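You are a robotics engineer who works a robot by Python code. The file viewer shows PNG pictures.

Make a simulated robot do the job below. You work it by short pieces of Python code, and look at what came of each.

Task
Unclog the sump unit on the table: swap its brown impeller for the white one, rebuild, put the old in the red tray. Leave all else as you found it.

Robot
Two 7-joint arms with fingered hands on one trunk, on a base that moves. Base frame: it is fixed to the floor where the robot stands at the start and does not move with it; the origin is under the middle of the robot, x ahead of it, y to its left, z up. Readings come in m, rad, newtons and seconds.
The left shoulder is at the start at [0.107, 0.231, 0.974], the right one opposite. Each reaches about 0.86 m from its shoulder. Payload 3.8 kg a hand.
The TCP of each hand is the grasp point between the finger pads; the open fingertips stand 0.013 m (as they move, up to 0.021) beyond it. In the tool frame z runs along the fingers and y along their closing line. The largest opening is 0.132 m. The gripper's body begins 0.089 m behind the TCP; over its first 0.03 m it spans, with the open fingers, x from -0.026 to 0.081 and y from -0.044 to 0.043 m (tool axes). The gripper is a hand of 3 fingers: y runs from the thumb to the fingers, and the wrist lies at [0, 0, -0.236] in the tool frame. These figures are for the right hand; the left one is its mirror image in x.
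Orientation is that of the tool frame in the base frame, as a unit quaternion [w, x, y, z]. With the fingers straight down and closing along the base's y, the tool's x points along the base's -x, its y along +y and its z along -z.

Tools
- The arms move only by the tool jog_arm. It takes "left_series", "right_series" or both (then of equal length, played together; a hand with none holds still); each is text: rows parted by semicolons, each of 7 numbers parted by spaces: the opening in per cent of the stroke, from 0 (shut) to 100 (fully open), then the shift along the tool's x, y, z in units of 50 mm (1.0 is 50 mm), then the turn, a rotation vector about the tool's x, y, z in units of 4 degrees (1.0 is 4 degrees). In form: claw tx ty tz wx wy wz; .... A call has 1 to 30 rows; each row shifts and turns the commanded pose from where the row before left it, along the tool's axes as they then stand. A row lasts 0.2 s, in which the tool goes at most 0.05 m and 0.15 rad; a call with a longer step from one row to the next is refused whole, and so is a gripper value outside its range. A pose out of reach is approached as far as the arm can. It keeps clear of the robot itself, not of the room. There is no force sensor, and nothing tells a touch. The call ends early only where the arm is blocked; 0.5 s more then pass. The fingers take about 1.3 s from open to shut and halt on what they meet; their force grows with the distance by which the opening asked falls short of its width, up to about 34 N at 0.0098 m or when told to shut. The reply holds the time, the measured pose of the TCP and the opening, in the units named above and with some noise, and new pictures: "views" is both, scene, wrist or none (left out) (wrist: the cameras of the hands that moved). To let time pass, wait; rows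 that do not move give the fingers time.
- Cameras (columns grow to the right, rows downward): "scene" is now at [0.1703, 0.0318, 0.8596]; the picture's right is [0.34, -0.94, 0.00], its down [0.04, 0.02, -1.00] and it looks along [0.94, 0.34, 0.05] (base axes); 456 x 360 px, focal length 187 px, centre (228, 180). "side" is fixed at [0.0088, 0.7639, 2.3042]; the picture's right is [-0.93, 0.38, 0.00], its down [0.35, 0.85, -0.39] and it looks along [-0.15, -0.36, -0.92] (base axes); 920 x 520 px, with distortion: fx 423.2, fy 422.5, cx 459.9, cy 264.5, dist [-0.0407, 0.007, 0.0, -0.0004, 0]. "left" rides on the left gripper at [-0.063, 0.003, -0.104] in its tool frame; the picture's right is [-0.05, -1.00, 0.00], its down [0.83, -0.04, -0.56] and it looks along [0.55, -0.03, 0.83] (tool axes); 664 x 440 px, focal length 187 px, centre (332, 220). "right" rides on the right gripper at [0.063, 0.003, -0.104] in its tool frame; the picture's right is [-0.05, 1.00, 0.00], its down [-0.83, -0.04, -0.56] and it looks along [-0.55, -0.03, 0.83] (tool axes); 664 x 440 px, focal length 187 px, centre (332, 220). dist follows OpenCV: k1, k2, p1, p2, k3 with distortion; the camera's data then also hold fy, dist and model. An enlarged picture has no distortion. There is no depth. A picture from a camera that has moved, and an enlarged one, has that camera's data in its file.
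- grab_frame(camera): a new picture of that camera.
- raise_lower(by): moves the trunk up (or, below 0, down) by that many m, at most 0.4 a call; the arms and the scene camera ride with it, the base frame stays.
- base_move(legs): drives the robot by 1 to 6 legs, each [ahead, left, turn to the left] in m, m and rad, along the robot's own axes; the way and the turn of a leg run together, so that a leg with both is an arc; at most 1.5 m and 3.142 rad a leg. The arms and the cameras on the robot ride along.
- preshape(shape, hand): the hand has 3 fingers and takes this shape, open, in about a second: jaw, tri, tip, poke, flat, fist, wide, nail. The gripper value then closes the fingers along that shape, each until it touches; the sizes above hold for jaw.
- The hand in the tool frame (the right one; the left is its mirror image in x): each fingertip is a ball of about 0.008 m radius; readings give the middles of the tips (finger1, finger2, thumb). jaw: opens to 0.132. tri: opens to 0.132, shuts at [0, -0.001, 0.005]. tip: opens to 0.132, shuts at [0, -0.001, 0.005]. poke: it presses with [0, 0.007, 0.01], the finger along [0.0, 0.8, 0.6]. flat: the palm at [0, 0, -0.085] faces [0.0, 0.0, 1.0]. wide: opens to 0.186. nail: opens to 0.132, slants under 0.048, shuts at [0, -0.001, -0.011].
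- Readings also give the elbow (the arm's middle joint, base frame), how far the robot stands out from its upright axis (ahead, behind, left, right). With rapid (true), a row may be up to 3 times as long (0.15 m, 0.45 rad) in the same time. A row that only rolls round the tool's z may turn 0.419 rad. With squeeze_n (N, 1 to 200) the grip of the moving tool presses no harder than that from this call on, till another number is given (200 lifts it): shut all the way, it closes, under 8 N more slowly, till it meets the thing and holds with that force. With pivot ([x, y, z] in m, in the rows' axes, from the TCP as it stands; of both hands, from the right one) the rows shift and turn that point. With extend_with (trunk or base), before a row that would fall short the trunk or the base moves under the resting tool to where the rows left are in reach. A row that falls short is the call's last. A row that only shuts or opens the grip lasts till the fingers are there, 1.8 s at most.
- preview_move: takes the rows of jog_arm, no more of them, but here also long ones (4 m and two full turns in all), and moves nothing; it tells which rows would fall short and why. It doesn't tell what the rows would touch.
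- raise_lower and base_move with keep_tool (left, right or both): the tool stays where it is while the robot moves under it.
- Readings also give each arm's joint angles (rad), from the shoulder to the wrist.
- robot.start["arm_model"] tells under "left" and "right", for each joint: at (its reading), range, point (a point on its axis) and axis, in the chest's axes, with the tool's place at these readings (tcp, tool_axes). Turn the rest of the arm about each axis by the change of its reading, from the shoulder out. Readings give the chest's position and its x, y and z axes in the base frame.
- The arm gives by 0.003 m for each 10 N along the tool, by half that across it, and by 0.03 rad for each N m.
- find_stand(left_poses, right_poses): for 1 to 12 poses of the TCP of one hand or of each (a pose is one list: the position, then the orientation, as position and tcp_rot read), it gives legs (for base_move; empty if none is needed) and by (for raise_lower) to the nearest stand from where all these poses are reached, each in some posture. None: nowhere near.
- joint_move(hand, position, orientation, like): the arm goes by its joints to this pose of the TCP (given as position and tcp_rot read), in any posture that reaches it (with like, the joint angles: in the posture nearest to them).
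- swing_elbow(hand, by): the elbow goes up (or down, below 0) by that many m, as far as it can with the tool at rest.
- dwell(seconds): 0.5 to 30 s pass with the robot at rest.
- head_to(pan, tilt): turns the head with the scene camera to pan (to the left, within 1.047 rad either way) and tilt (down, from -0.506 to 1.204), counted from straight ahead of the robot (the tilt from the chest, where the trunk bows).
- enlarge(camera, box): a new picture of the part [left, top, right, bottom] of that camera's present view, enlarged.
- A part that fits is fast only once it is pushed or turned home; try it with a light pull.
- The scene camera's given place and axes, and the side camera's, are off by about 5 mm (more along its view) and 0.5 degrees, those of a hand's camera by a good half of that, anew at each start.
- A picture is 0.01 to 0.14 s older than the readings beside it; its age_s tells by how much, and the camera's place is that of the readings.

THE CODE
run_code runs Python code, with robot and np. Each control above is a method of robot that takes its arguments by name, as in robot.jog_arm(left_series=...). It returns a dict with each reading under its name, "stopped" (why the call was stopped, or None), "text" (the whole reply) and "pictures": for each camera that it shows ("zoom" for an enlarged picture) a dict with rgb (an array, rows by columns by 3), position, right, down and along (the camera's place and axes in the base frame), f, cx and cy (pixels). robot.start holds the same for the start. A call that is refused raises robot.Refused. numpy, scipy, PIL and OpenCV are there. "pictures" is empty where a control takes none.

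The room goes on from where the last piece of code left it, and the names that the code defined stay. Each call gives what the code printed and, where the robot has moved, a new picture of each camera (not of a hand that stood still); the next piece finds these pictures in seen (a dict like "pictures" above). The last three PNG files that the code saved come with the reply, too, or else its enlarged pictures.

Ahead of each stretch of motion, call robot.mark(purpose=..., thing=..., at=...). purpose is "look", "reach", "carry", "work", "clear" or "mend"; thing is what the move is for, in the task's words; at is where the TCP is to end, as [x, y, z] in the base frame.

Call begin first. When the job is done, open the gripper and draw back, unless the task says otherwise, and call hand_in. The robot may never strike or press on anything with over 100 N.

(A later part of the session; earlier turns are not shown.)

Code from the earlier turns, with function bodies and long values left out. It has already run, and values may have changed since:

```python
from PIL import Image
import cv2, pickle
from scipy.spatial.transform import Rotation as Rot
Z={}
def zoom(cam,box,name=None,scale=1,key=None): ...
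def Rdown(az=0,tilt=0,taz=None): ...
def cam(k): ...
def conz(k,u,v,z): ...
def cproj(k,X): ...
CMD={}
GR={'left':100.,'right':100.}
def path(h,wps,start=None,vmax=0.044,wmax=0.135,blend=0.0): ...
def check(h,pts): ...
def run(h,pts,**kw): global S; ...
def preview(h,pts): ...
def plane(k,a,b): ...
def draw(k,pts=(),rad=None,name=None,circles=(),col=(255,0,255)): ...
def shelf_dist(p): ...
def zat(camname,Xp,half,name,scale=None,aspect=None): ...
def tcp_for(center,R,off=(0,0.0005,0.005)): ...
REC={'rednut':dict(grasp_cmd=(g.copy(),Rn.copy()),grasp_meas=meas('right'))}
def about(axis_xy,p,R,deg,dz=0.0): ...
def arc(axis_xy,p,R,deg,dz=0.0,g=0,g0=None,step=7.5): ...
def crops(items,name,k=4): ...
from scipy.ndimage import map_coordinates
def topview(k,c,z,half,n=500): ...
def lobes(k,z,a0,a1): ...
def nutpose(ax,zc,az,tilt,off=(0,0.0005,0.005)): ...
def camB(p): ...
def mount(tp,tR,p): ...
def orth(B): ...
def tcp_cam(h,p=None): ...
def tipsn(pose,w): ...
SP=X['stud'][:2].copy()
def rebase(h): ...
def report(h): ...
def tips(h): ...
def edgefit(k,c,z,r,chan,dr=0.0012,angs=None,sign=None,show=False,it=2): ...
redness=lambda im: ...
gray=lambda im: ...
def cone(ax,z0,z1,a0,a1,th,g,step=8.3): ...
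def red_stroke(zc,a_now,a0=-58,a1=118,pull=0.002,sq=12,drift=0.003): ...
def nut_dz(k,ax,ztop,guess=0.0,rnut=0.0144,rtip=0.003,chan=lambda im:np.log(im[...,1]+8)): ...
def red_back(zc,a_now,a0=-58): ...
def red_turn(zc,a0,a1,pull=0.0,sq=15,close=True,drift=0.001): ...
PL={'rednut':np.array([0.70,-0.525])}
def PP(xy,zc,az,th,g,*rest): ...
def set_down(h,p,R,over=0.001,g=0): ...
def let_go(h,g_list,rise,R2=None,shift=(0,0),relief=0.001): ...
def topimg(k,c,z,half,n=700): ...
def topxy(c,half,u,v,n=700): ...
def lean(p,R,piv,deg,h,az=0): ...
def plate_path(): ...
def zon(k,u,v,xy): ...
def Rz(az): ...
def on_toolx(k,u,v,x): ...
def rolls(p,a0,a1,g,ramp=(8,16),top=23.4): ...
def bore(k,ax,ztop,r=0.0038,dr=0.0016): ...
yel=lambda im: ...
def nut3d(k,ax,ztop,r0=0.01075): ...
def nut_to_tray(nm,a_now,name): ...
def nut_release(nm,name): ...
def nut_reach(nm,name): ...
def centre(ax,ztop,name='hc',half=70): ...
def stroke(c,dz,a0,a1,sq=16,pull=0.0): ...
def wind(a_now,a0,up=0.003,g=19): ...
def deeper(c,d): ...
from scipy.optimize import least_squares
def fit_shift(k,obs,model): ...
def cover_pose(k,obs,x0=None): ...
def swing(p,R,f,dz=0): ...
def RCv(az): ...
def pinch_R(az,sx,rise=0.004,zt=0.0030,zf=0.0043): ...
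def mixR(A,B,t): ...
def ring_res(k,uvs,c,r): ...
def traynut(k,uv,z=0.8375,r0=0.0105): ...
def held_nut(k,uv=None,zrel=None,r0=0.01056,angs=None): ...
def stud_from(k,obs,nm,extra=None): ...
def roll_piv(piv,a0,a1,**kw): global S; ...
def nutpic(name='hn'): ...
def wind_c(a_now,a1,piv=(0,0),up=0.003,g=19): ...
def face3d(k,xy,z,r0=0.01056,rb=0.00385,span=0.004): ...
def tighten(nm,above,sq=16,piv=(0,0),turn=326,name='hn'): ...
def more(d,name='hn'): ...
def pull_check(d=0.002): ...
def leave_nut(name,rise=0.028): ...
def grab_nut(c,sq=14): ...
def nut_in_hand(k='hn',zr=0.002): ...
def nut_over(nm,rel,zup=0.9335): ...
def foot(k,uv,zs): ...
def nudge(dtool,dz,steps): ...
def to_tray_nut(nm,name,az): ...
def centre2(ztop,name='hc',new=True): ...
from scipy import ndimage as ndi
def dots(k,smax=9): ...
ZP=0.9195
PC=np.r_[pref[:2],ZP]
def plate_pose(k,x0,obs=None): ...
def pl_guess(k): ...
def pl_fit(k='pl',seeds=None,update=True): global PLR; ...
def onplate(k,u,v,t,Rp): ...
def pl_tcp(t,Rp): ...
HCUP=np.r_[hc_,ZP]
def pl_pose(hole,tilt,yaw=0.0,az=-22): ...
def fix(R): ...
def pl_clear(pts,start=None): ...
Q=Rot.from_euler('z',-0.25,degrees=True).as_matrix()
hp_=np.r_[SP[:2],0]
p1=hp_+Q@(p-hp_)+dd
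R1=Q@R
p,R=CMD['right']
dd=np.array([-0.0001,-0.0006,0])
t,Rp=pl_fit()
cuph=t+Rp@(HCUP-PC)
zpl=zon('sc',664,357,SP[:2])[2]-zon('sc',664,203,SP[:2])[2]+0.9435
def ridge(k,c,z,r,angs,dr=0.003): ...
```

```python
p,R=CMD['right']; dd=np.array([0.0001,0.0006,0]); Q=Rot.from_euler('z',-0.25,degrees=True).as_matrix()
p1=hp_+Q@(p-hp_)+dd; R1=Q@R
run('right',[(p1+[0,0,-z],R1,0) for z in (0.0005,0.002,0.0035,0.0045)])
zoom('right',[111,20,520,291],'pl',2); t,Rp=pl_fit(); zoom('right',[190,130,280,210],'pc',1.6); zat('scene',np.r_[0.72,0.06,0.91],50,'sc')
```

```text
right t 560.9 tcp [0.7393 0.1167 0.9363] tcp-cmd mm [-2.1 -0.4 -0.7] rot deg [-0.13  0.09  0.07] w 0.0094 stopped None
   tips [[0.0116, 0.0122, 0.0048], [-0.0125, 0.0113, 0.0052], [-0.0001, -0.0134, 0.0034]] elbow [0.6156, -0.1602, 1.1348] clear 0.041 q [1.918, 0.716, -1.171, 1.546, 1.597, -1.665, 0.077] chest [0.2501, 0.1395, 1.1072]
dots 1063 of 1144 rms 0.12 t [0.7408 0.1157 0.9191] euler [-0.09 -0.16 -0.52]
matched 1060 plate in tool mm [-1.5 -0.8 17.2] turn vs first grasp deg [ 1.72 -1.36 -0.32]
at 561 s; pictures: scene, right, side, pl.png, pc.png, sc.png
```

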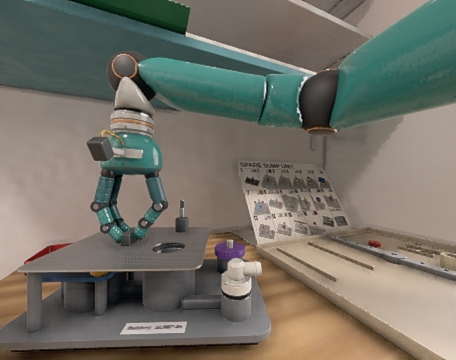

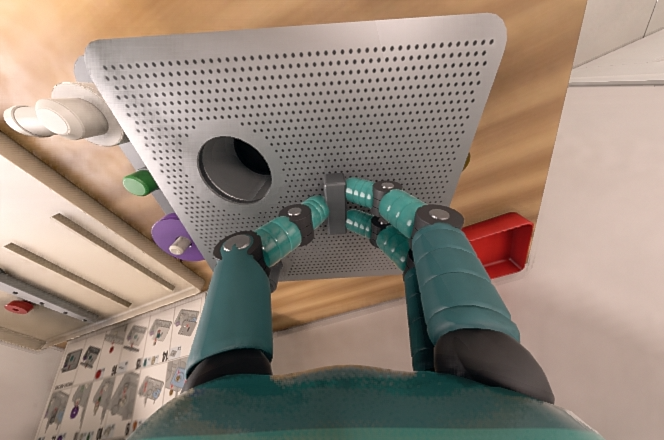

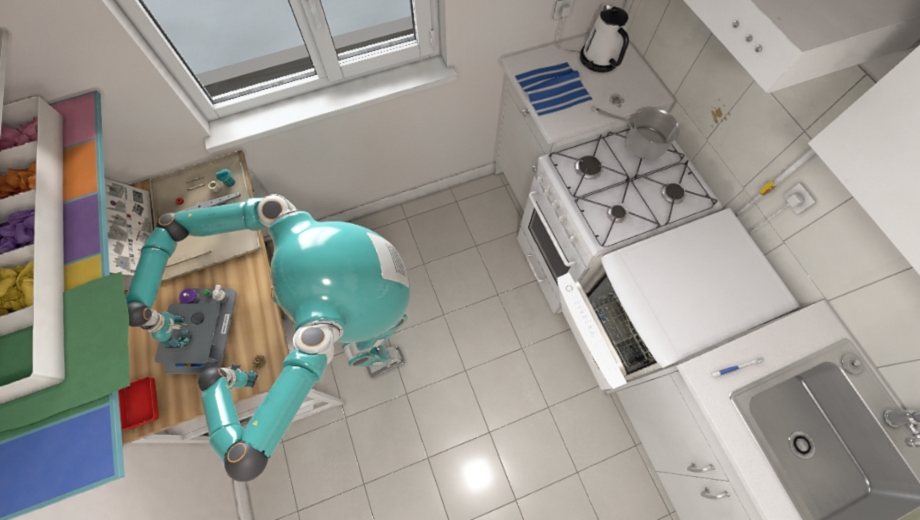

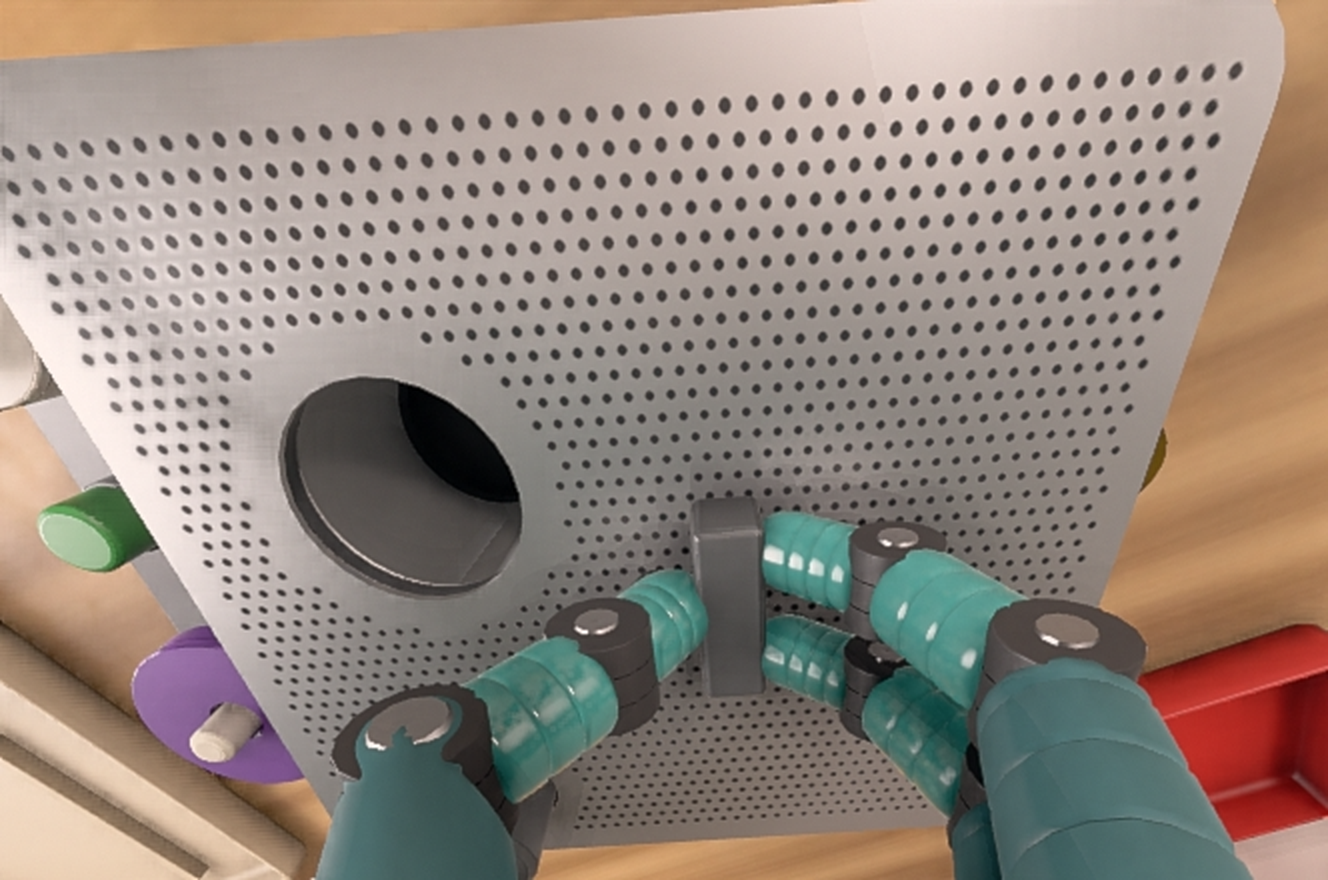

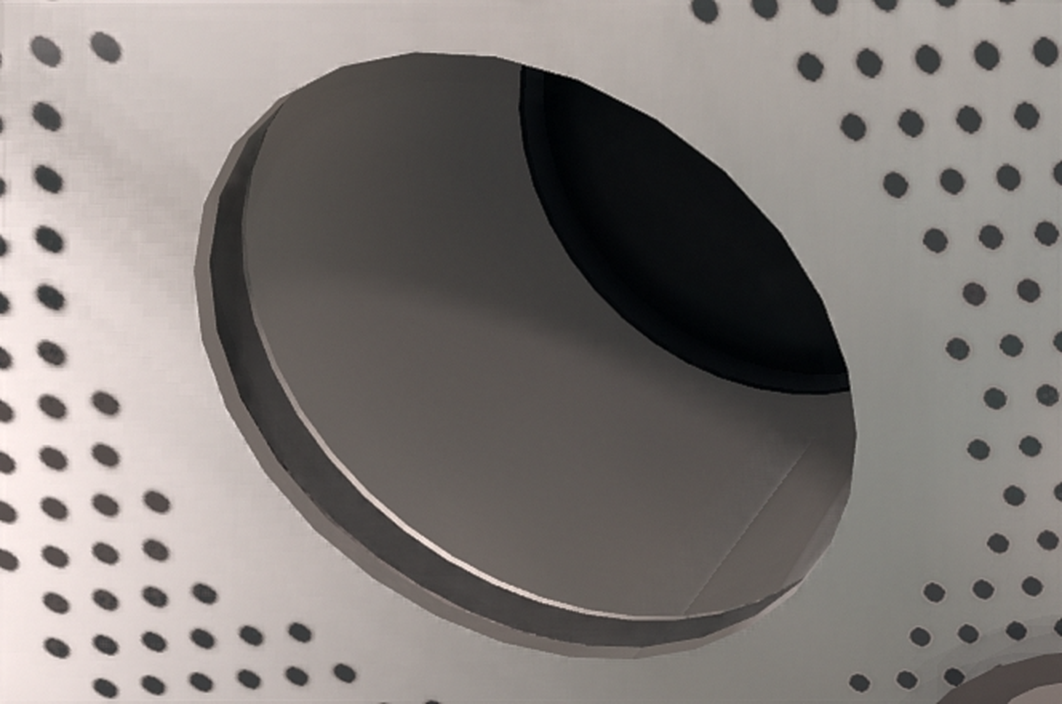

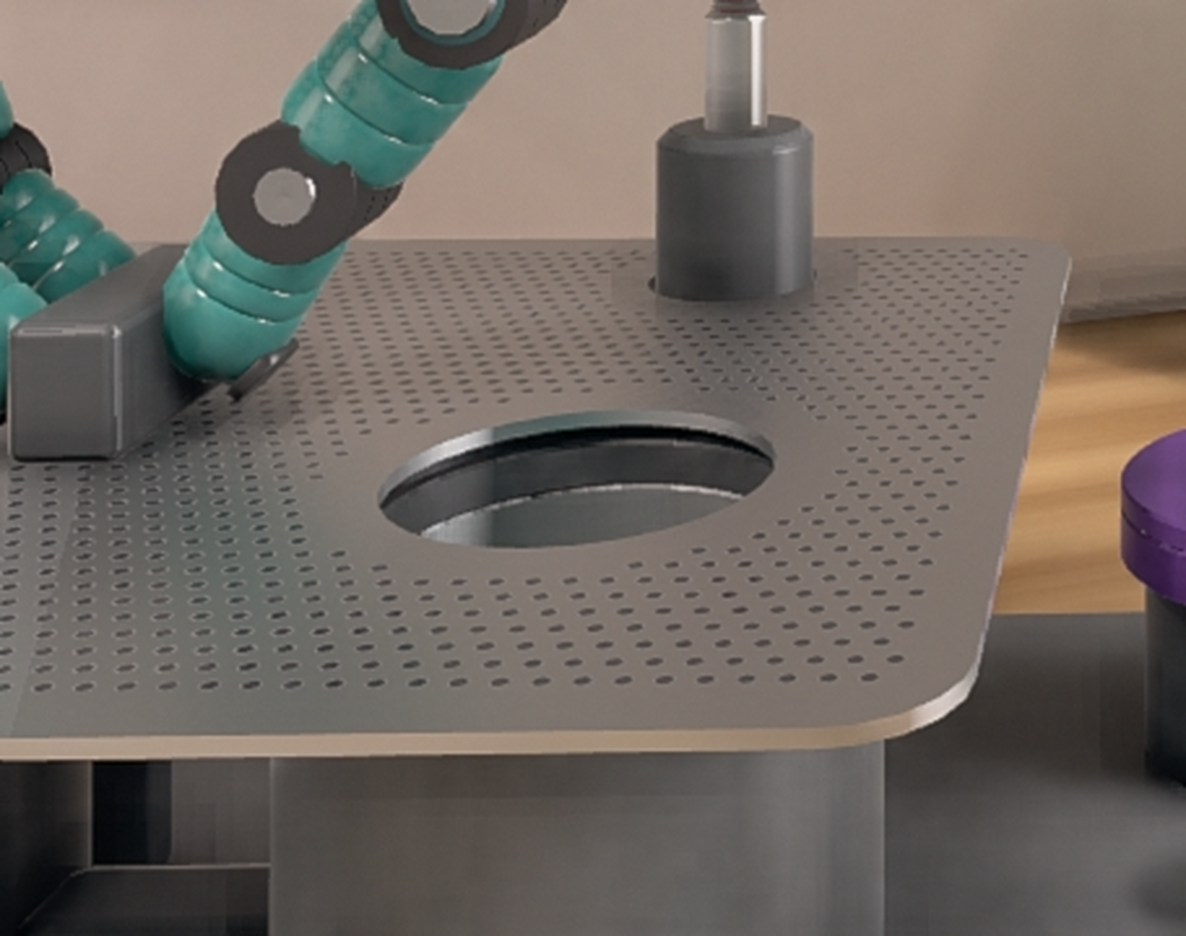

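```python
cuph=t+Rp@(HCUP-PC); zr=0.911
for k,ch,off,seed in (('pl_g',HCUP,0.0,[(313,470),(400,560),(495,555)]),('pc',cuph,cuph[2]-ZP,[(262,340),(520,593),(760,600)])):
    E=np.array([conz(k,u,v,zr+off) for u,v in seed]); f=least_squares(lambda x:np.linalg.norm(E[:,:2]-x[:2],axis=1)-x[2],[*ch[:2],0.023],x_scale=1e-3)
    an=np.degrees(np.arctan2(*(E[:,:2]-f.x[:2]).T[::-1])); E=ridge(k,f.x,zr+off,f.x[2],np.linspace(an[0],an[2],40),dr=0.001)
    g=least_squares(lambda x:np.linalg.norm(E-x[:2],axis=1)-0.0235,f.x[:2],x_scale=1e-3,loss='cauchy',f_scale=1e-4)
    print(k,'fixed r',np.round((g.x-ch[:2])*1e3,2))
print('now',zon('sc',735,122,SP[:2])[2]-zon('sc',735,280,SP[:2])[2],'before',zon('pl_b0',1120,334,SP[:2])[2]-zon('pl_b0',1119,421,SP[:2])[2])
for k in ('sl_g','sl0','cup_g','cup0'):
    Image.fromarray(Z[k]['rgb']).save(k+'.png'); print(k,Z[k]['cam'])
print(REC['sleeve'],REC['cup'])
```

```text
pl_g fixed r [-0.07 -0.65]
pc fixed r [ 0.32 -0.8 ]
now 0.025778396945104087 before 0.025826284869391314
sl_g right
sl0 right
cup_g right
cup0 right
{'grasp': (array([0.7735, 0.0309, 0.942 ]), array([[-0.8894, -0.2562,  0.3787],
       [-0.2361,  0.9666,  0.0995],
       [-0.3916, -0.0009, -0.9201]]))} {'grasp': (array([0.6969, 0.0624, 0.9397]), array([[ 0.3539,  0.9353,  0.0001],
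       [ 0.9353, -0.3539,  0.0024],
       [ 0.0022, -0.0008, -1.    ]])), 'free': (array([0.6946, 0.065 , 0.9492]), array([[-0.011 , -0.9999,  0.0041],
       [-0.9999,  0.011 , -0.0054],
       [ 0.0053, -0.0042, -1.    ]]))}
at 561 s; pictures: sl0.png, cup_g.png, cup0.png
```

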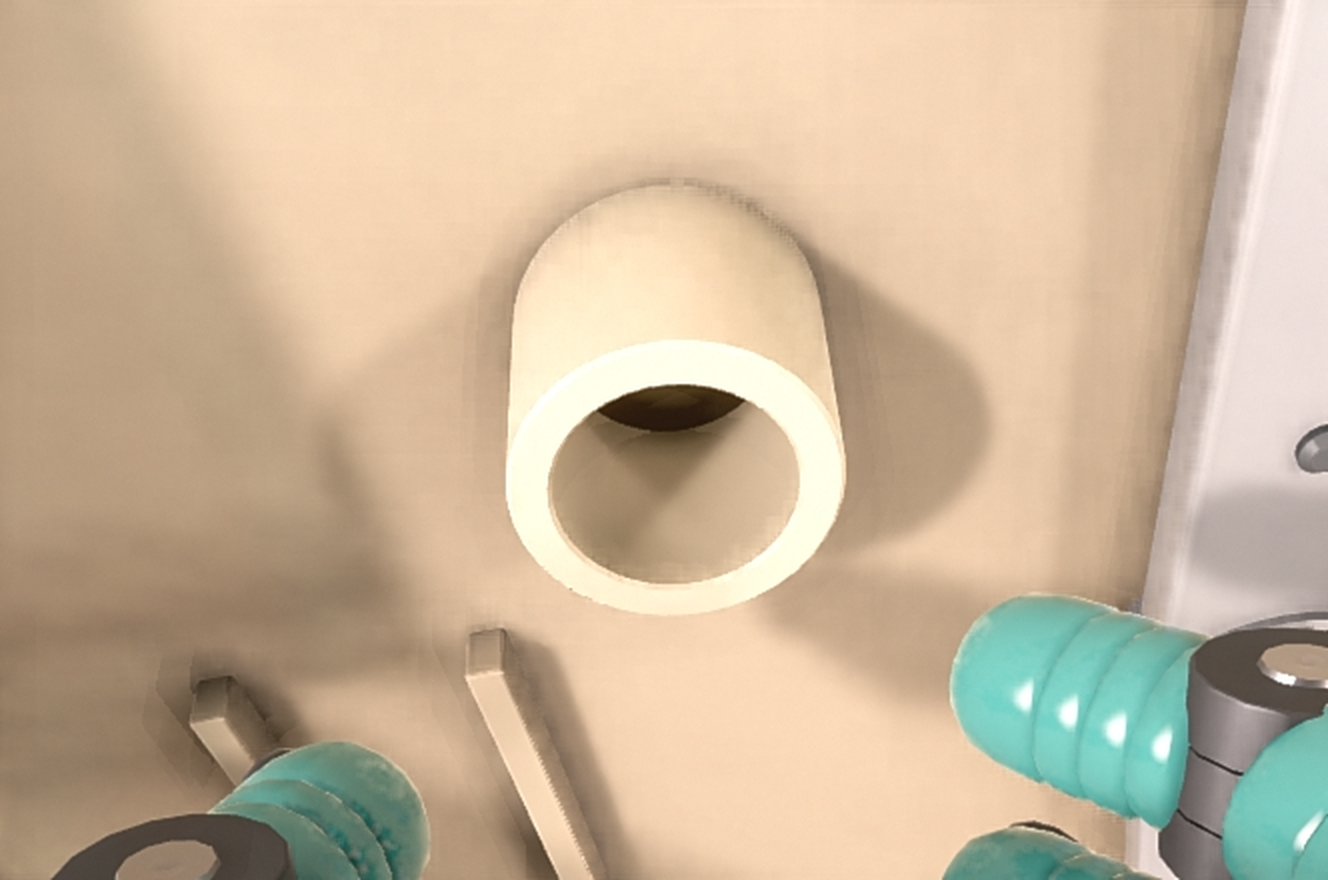

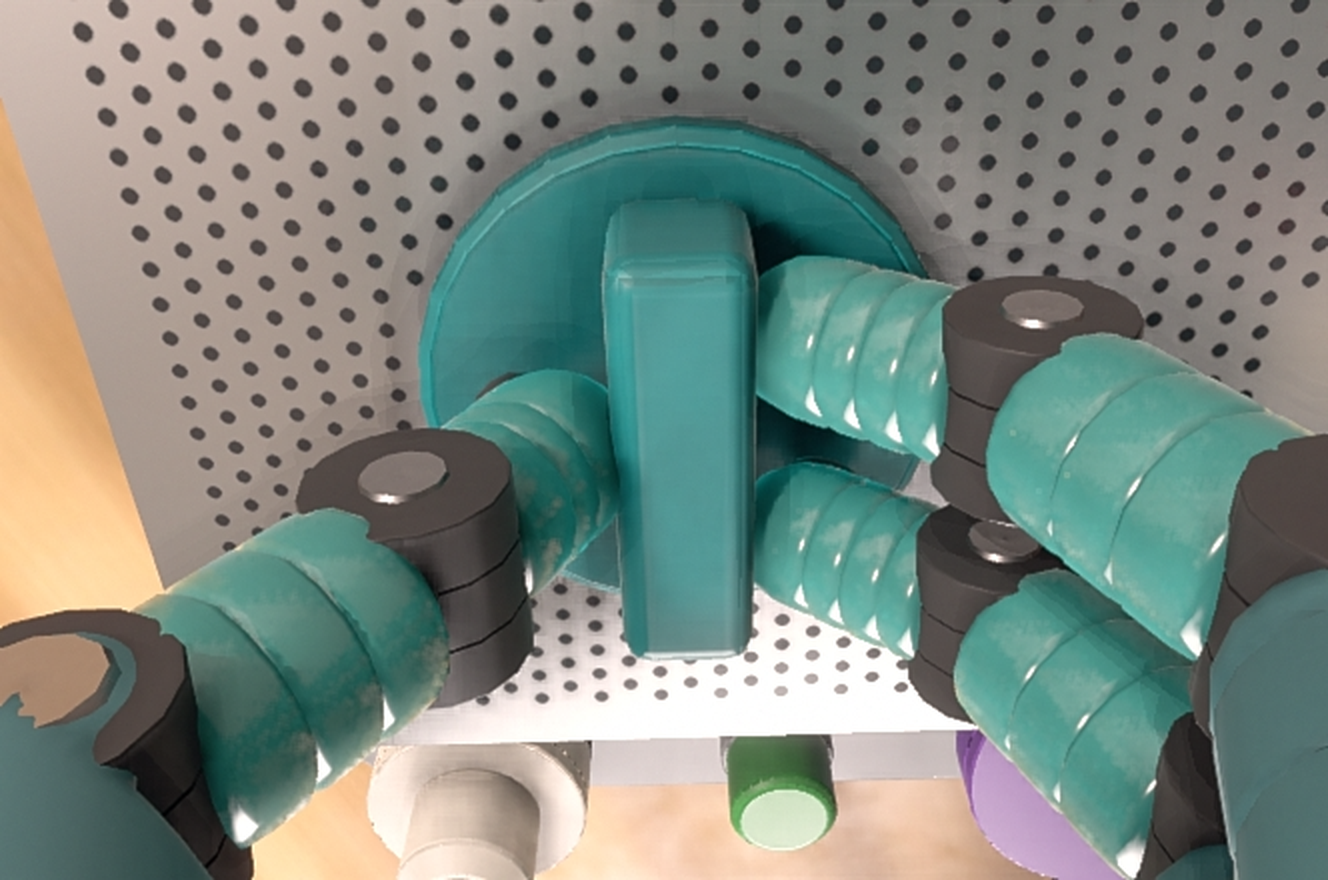

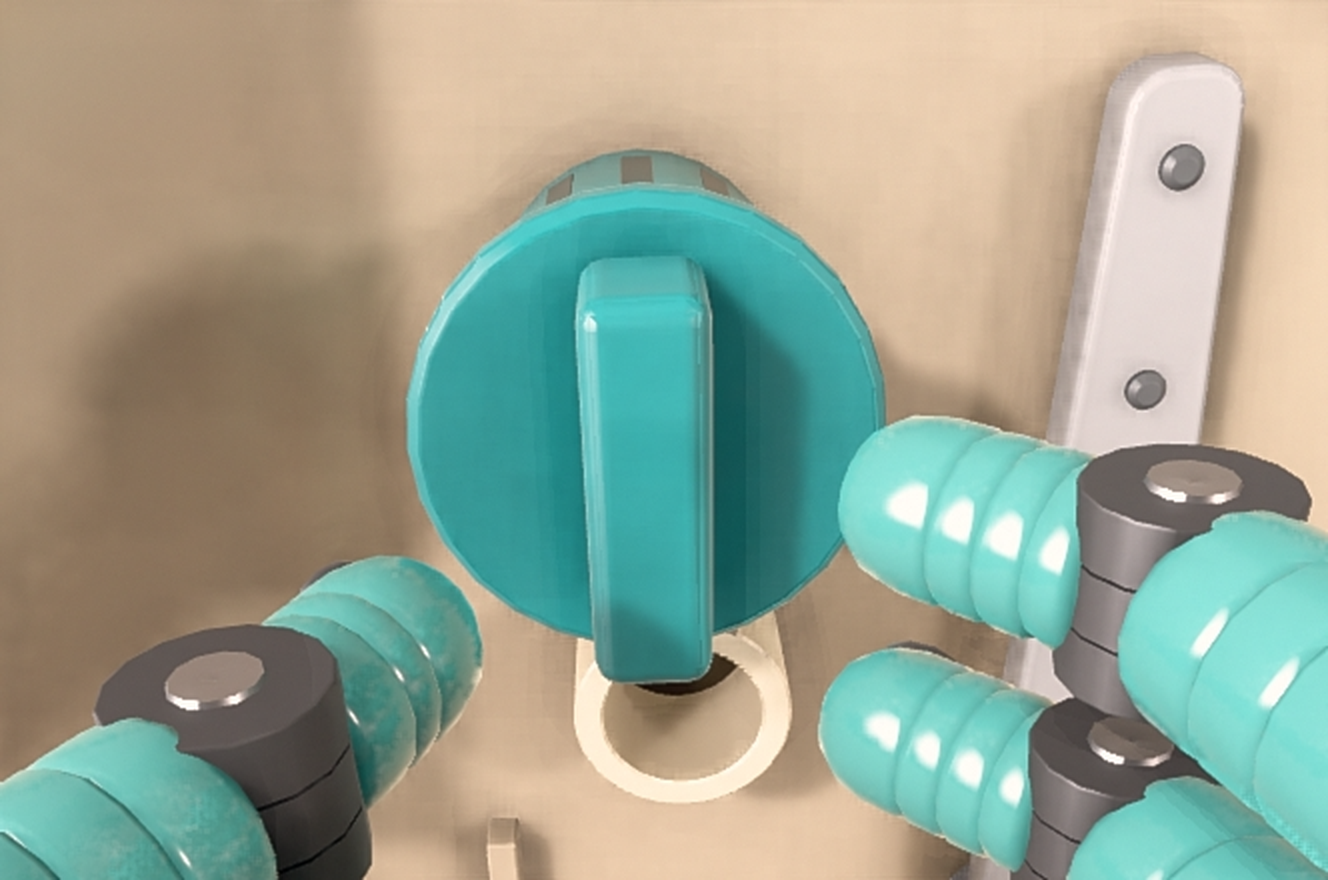

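```python
p,R=CMD['right']; robot.mark(purpose="clear",thing="filter plate",at=[0.735,0.116,0.965])
run('right',[(p+[0,0,0.0003],R,20),(p+[0,0,0.010],R,24),(p+[-0.008,0,0.026],R,24)]); rebase('right')
zat('scene',np.r_[0.72,0.09,0.91],85,'sc')
robot.mark(purpose="reach",thing="teal cup",at=[0.5205,-0.5266,0.9])
t_=PL['cup']
W=[((0.675,0.06,0.976),Rdown(-18,2),24),((0.615,-0.13,0.982),Rz(-10),24),((0.545,-0.42,0.965),Rz(-2),24),((t_[0]+0.002,t_[1]+0.012,0.94),Rz(0),24),((t_[0],t_[1],0.922),Rz(0),24,0.012)]
pts=path('right',W); assert check('right',pts)>0.01
run('right',pts); zoom('right',[232,135,432,268],'hc',2); print(tcp_cam('right',Z['hc']))
```

```text
right t 562.7 tcp [0.7315 0.1162 0.9626] tcp-cmd mm [-2.  -0.8 -0.4] rot deg [-0.21 -0.01  0.01] w 0.0317 stopped None
   tips [[0.0121, 0.0239, 0.0054], [-0.0126, 0.024, 0.0049], [-0.0002, -0.0256, 0.0038]] elbow [0.6123, -0.1619, 1.1443] clear 0.017 q [1.951, 0.728, -1.143, 1.566, 1.63, -1.707, 0.098] chest [0.2499, 0.1395, 1.1072]
rows 19 shelf clearance 0.024 at row 1 ik err 0.0000 q [ 1.39  2.21 -1.46  1.54  2.06 -1.25 -1.96] elbow [ 0.265 -0.393  1.238]
right t 567.0 tcp [ 0.5236 -0.5276  0.9209] tcp-cmd mm [ 3.2 -1.  -1.1] rot deg [-0.07  0.15  0.39] w 0.0318 stopped None
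   tips [[0.0121, 0.0239, 0.0054], [-0.0126, 0.024, 0.0049], [-0.0002, -0.0256, 0.0038]] elbow [0.2695, -0.3903, 1.2292] clear 0.188 q [1.45, 2.206, -1.485, 1.525, 2.04, -1.274, -1.963] chest [0.2508, 0.1398, 1.1037]
(array([ 0.5236, -0.5276,  0.9209]), array([[-1.    , -0.0067, -0.0026],
       [-0.0067,  1.    , -0.0012],
       [ 0.0026, -0.0012, -1.    ]]))
at 567 s; pictures: scene, right, side, sc.png, hc.png
```

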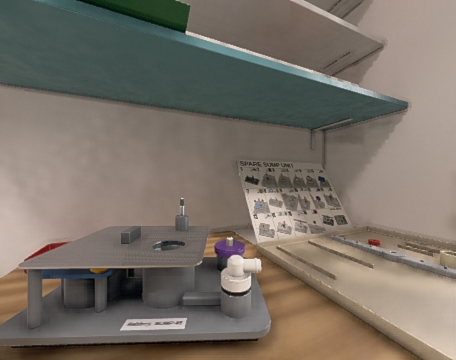

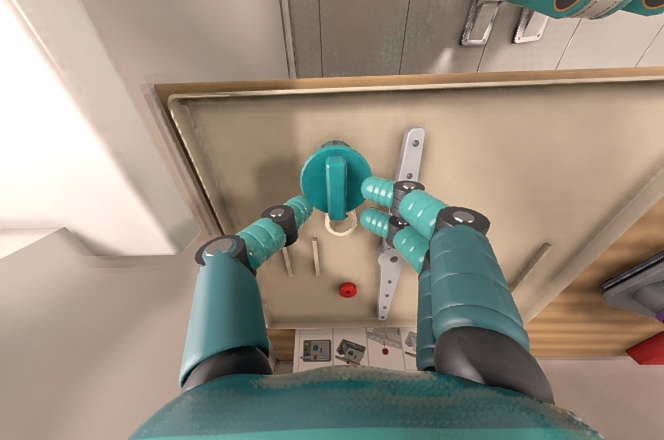

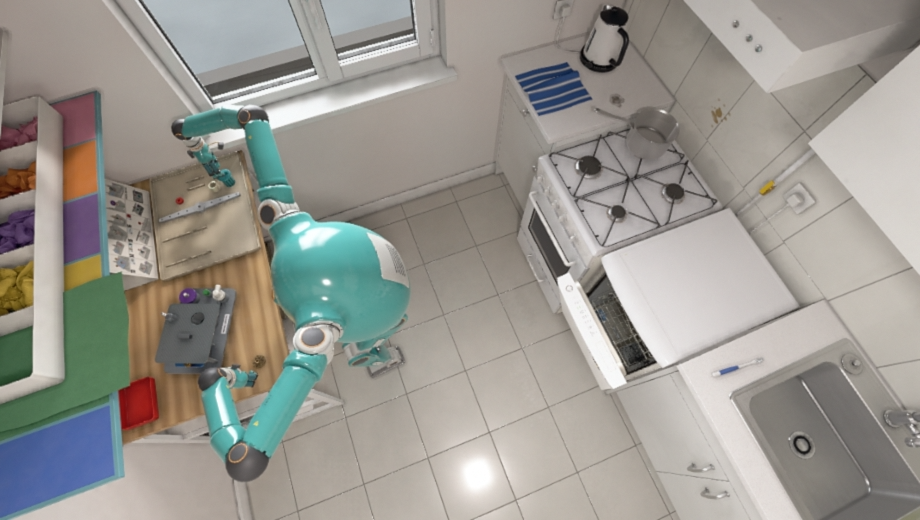

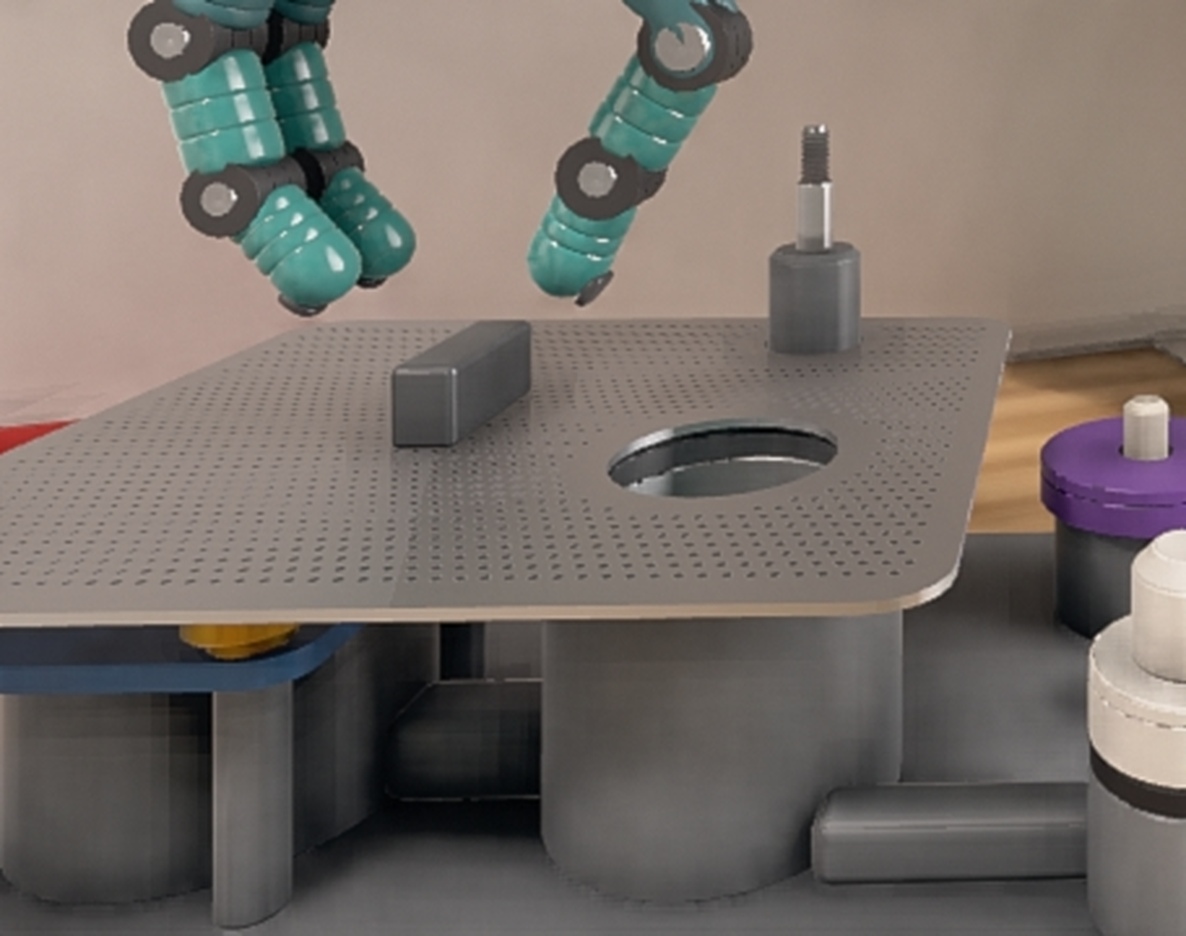

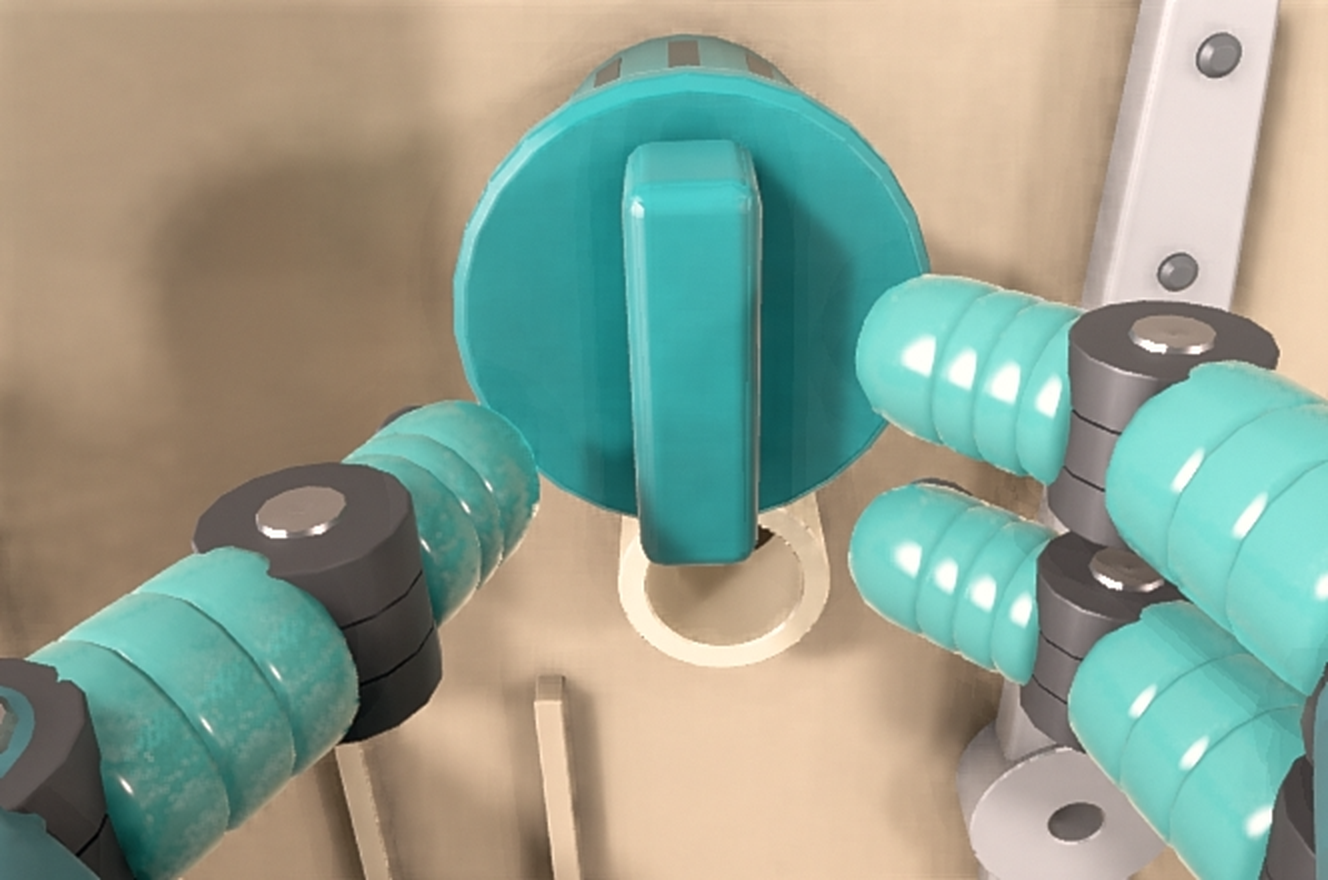

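```python
def circ(k,uvs,z,r=None):
    E=np.array([conz(k,u,v,z) for u,v in uvs])[:,:2]
    f=least_squares(lambda x:np.linalg.norm(E-x[:2],axis=1)-x[2],[*E.mean(0),0.02],x_scale=1e-3); c=np.r_[f.x[:2],z]
    if r: o=cam(k)['position']; c=o+(c-o)*r/f.x[2]
    return c,f.x[2],np.abs(f.fun).max()
pg_,Rg_=tcp_cam('right',Z['cup_g'])
c1,r1,e=circ('cup_g',[(433,355),(447,285),(490,218),(560,168),(650,146),(740,153),(820,188),(885,245),(905,460),(575,573)],0.9235); print(c1,r1,e,Rg_.T@(c1-pg_))
c2,r2,e=circ('hc',[(466,300),(480,225),(530,148),(600,105),(690,90),(780,108),(860,160),(912,235),(880,432),(815,490),(560,488),(495,402)],0.8835); print(c2,r2,e)
o=cam('hc')['position']; c2=o+(c2-o)*r1/r2; print(c2,c2-tcp_cam('right',Z['hc'])[0])
zh=c2[2]+0.016
for k,z,uv in (('hc',zh,[(640,230),(652,550),(746,230),(750,550)]),('cup_g',0.9395,[(622,300),(632,645),(738,300),(740,645)])):
    E=np.array([conz(k,u,v,z) for u,v in uv]); d=E[1]+E[3]-E[0]-E[2]; print(k,np.degrees(np.arctan2(d[1],d[0])),E.mean(0))
```

```text
[0.6956 0.063  0.9235] 0.026953621077974856 0.0004133887241143143 [ 0.0001 -0.0014  0.0162]
[ 0.5221 -0.5268  0.8835] 0.0280694344683405 0.0010499610806030853
[ 0.5197 -0.5268  0.8891] [-0.004   0.0008 -0.0318]
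hc -0.31283092467115015 [ 0.5214 -0.5268  0.9051]
cup_g -112.22886662067137 [0.6952 0.0607 0.9395]
at 567 s; pictures: none, as the robot has not moved
```

```python
CMD['right']=tcp_cam('right',Z['hc']); q=np.array([0.5215,-0.5268,0.9008]); Rq=Rz(-0.3)
run('right',[(q+[0,0,0.011],Rq,22),(q+[0,0,0.003],Rq,22),(q,Rq,22),(q,Rq,0),(q,Rq,0)],squeeze_n=22)
zoom('right',[232,135,432,268],'hc',2); print(tcp_cam('right',Z['hc']), Z['cup_g']['f'],Z['cup_g']['cx'],Z['cup_g']['cy'],Z['hc']['f'],Z['hc']['cx'],Z['hc']['cy'])
```

```text
right t 569.1 tcp [ 0.5203 -0.5263  0.9001] tcp-cmd mm [-1.2  0.5 -0.7] rot deg [ 0.2  -0.05 -0.23] w 0.01 stopped None
   tips [[0.0124, 0.0105, 0.005], [-0.0114, 0.0112, 0.0052], [0.0006, -0.0135, 0.0036]] elbow [0.267, -0.3956, 1.2287] clear 0.201 q [1.435, 2.199, -1.532, 1.541, 2.054, -1.21, -1.957] chest [0.2509, 0.1398, 1.1037]
(array([ 0.5203, -0.5263,  0.9001]), array([[-1.    ,  0.0093,  0.0009],
       [ 0.0093,  1.    ,  0.0035],
       [-0.0009,  0.0035, -1.    ]])) 1238.8 664.0 536.0 1238.8 664.0 562.4
at 569 s; pictures: scene, right, side, hc.png
```

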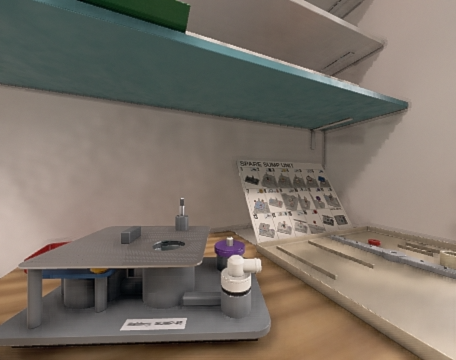

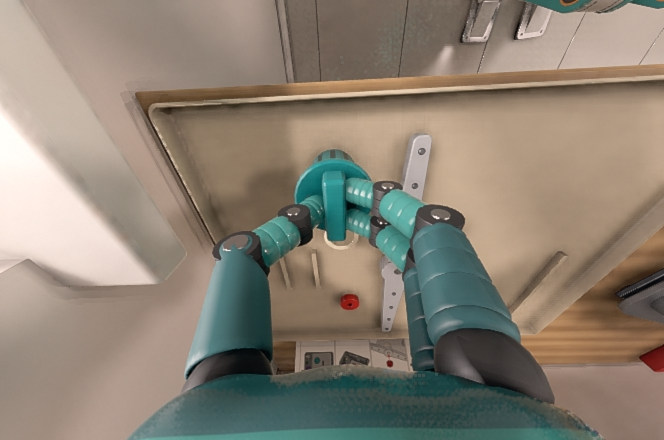

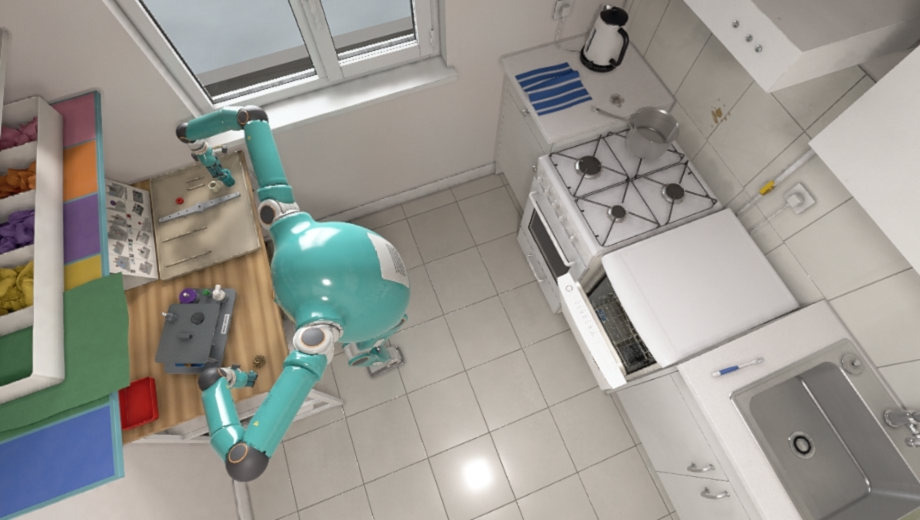

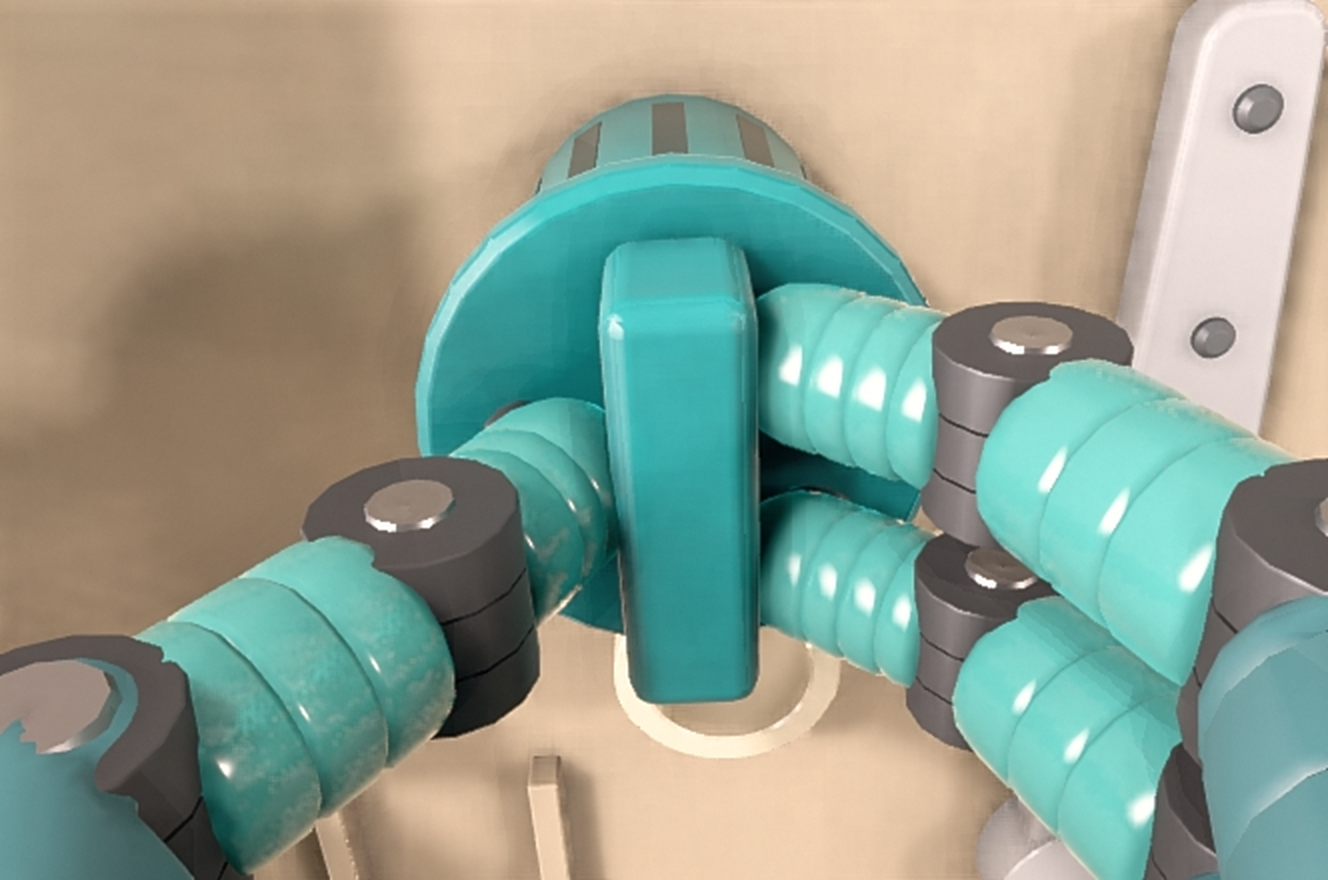

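```python
np.set_printoptions(precision=4,suppress=True)
for k in REC: print(k, REC[k] if k in ('cup','sleeve','arm','rednut') else '...')
print([k for k in Z])
```

```text
rednut {'free_tcp': (array([0.772 , 0.0294, 0.9856]), array([[-0.9132, -0.2604,  0.3135],
       [-0.2481,  0.9655,  0.079 ],
       [-0.3232, -0.0056, -0.9463]])), 'pic': {'position': array([0.6814, 0.0085, 1.0635]), 'right': array([-0.2132,  0.977 ,  0.0109]), 'down': array([0.5951, 0.121 , 0.7945]), 'along': array([ 0.7748,  0.176 , -0.6072]), 'f': 2746.0, 'cx': 576.0, 'cy': 792.0, 'age_s': 0.04, 'rgb': array([[[176, 164, 160],
        [177, 164, 160],
        [175, 162, 158],
        ...,
        [166, 153, 146],
        [169, 155, 147],
        [169, 155, 147]],

       [[178, 166, 162],
        [177, 164, 161],
        [175, 162, 158],
        ...,
        [168, 154, 146],
        [169, 155, 147],
        [169, 155, 147]],

       [[180, 168, 164],
        [178, 166, 162],
        [176, 164, 160],
        ...,
        [170, 155, 148],
        [170, 156, 148],
        [170, 156, 148]],

       ...,

       [[ 61,  54,  51],
        [ 61,  54,  51],
        [ 60,  53,  51],
        ...,
        [ 81,  72,  70],
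        [ 80,  71,  69],
        [ 80,  71,  69]],

       [[ 60,  54,  50],
        [ 60,  54,  50],
        [ 60,  53,  52],
        ...,
        [ 80,  71,  69],
        [ 79,  70,  69],
        [ 79,  70,  69]],

       [[ 60,  54,  50],
        [ 60,  54,  50],
        [ 60,  53,  52],
        ...,
        [ 80,  71,  69],
        [ 79,  70,  69],
        [ 79,  70,  69]]], shape=(880, 1328, 3), dtype=uint8), 'cam': 'right'}}
arm {'grasp': (array([0.775 , 0.0258, 0.9583]), array([[-0.1175, -0.992 ,  0.0458],
       [-0.9382,  0.126 ,  0.3222],
       [-0.3254, -0.0051, -0.9456]])), 'az': np.float64(82.85057115670938)}
sleeve {'grasp': (array([0.7735, 0.0309, 0.942 ]), array([[-0.8894, -0.2562,  0.3787],
       [-0.2361,  0.9666,  0.0995],
       [-0.3916, -0.0009, -0.9201]]))}
cup {'grasp': (array([0.6969, 0.0624, 0.9397]), array([[ 0.3539,  0.9353,  0.0001],
       [ 0.9353, -0.3539,  0.0024],
       [ 0.0022, -0.0008, -1.    ]])), 'free': (array([0.6946, 0.065 , 0.9492]), array([[-0.011 , -0.9999,  0.0041],
       [-0.9999,  0.011 , -0.0054],
       [ 0.0053, -0.0042, -1.    ]]))}
plate ...
cover ...
imp ...
white ...
['s0', 'h0', 'r0', 'side0', 'scene0', 'right0', 'left0', 'scene1', 's1', 'h1', 'r1', 'h2', 's2', 's3', 'h3', 'h4', 'r2', 'h5', 'r3', 'h6', 'h7', 's4', 'h8', 'r4', 'r5', 'h9', 'r6', 'a', 'b', 'c', 'c2', 'r7', 'h10', 'r8', 'n0', 'n1', 'n2', 'n3', 'n4', 't1', 't2', 't3', 'rn0', 'arm_g', 'arm0', 'sl_g', 'sl0', 'h11', 'cup_g', 'cup0', 'pl_b0', 'pl_g', 'n_right', 'n_scene', 'n_side', 'cs', 'cd', 'cl', 's_F0', 'h_F0', 'hc', 'wi1', 'rel', 'wi2', 'rt1', 'wi3', 'cs2', 'cv0', 'cv_seat', 'cv_up', 'l2', 'cv_ref', 'ws', 'wd', 'cv_tray', 'rts', 'lh', 'lh0', 'lh2', 'lhold', 'well_s', 'well_d', 'rh', 'rh0', 'rh2', 'cv', 'sc', 'hB', 'hF', 'hn', 'hw', 'hb', 'sc_old', 'hnA',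 'hp', 'sd', 'lf', 'hA', 'plac', 'pl', 'ph', 'pc']
at 569 s; pictures: none, as the robot has not moved
```

```python
for c in ['scene','side','right']:
    p=robot.grab_frame(camera=c)['pictures'][c]; Z['now_'+c]=dict(p,cam=c)
    im=Image.fromarray(p['rgb']); s={'scene':2.4,'side':1.4,'right':1.6}[c]
    im.resize((int(im.width*s),int(im.height*s)),Image.LANCZOS).save('now_'+c+'.png')
print(CMD, GR)
```

```text
{'left': (array([0.59 , 0.305, 0.88 ]), array([[-0.6552, -0.7554,  0.0106],
       [-0.7383,  0.6372, -0.2212],
       [ 0.1604, -0.1528, -0.9752]])), 'right': (array([ 0.5215, -0.5268,  0.9008]), array([[-1.    ,  0.0052,  0.    ],
       [ 0.0052,  1.    ,  0.    ],
       [ 0.    ,  0.    , -1.    ]]))} {'left': 3.0, 'right': 0}
at 569 s; pictures: now_scene.png, now_side.png, now_right.png
```

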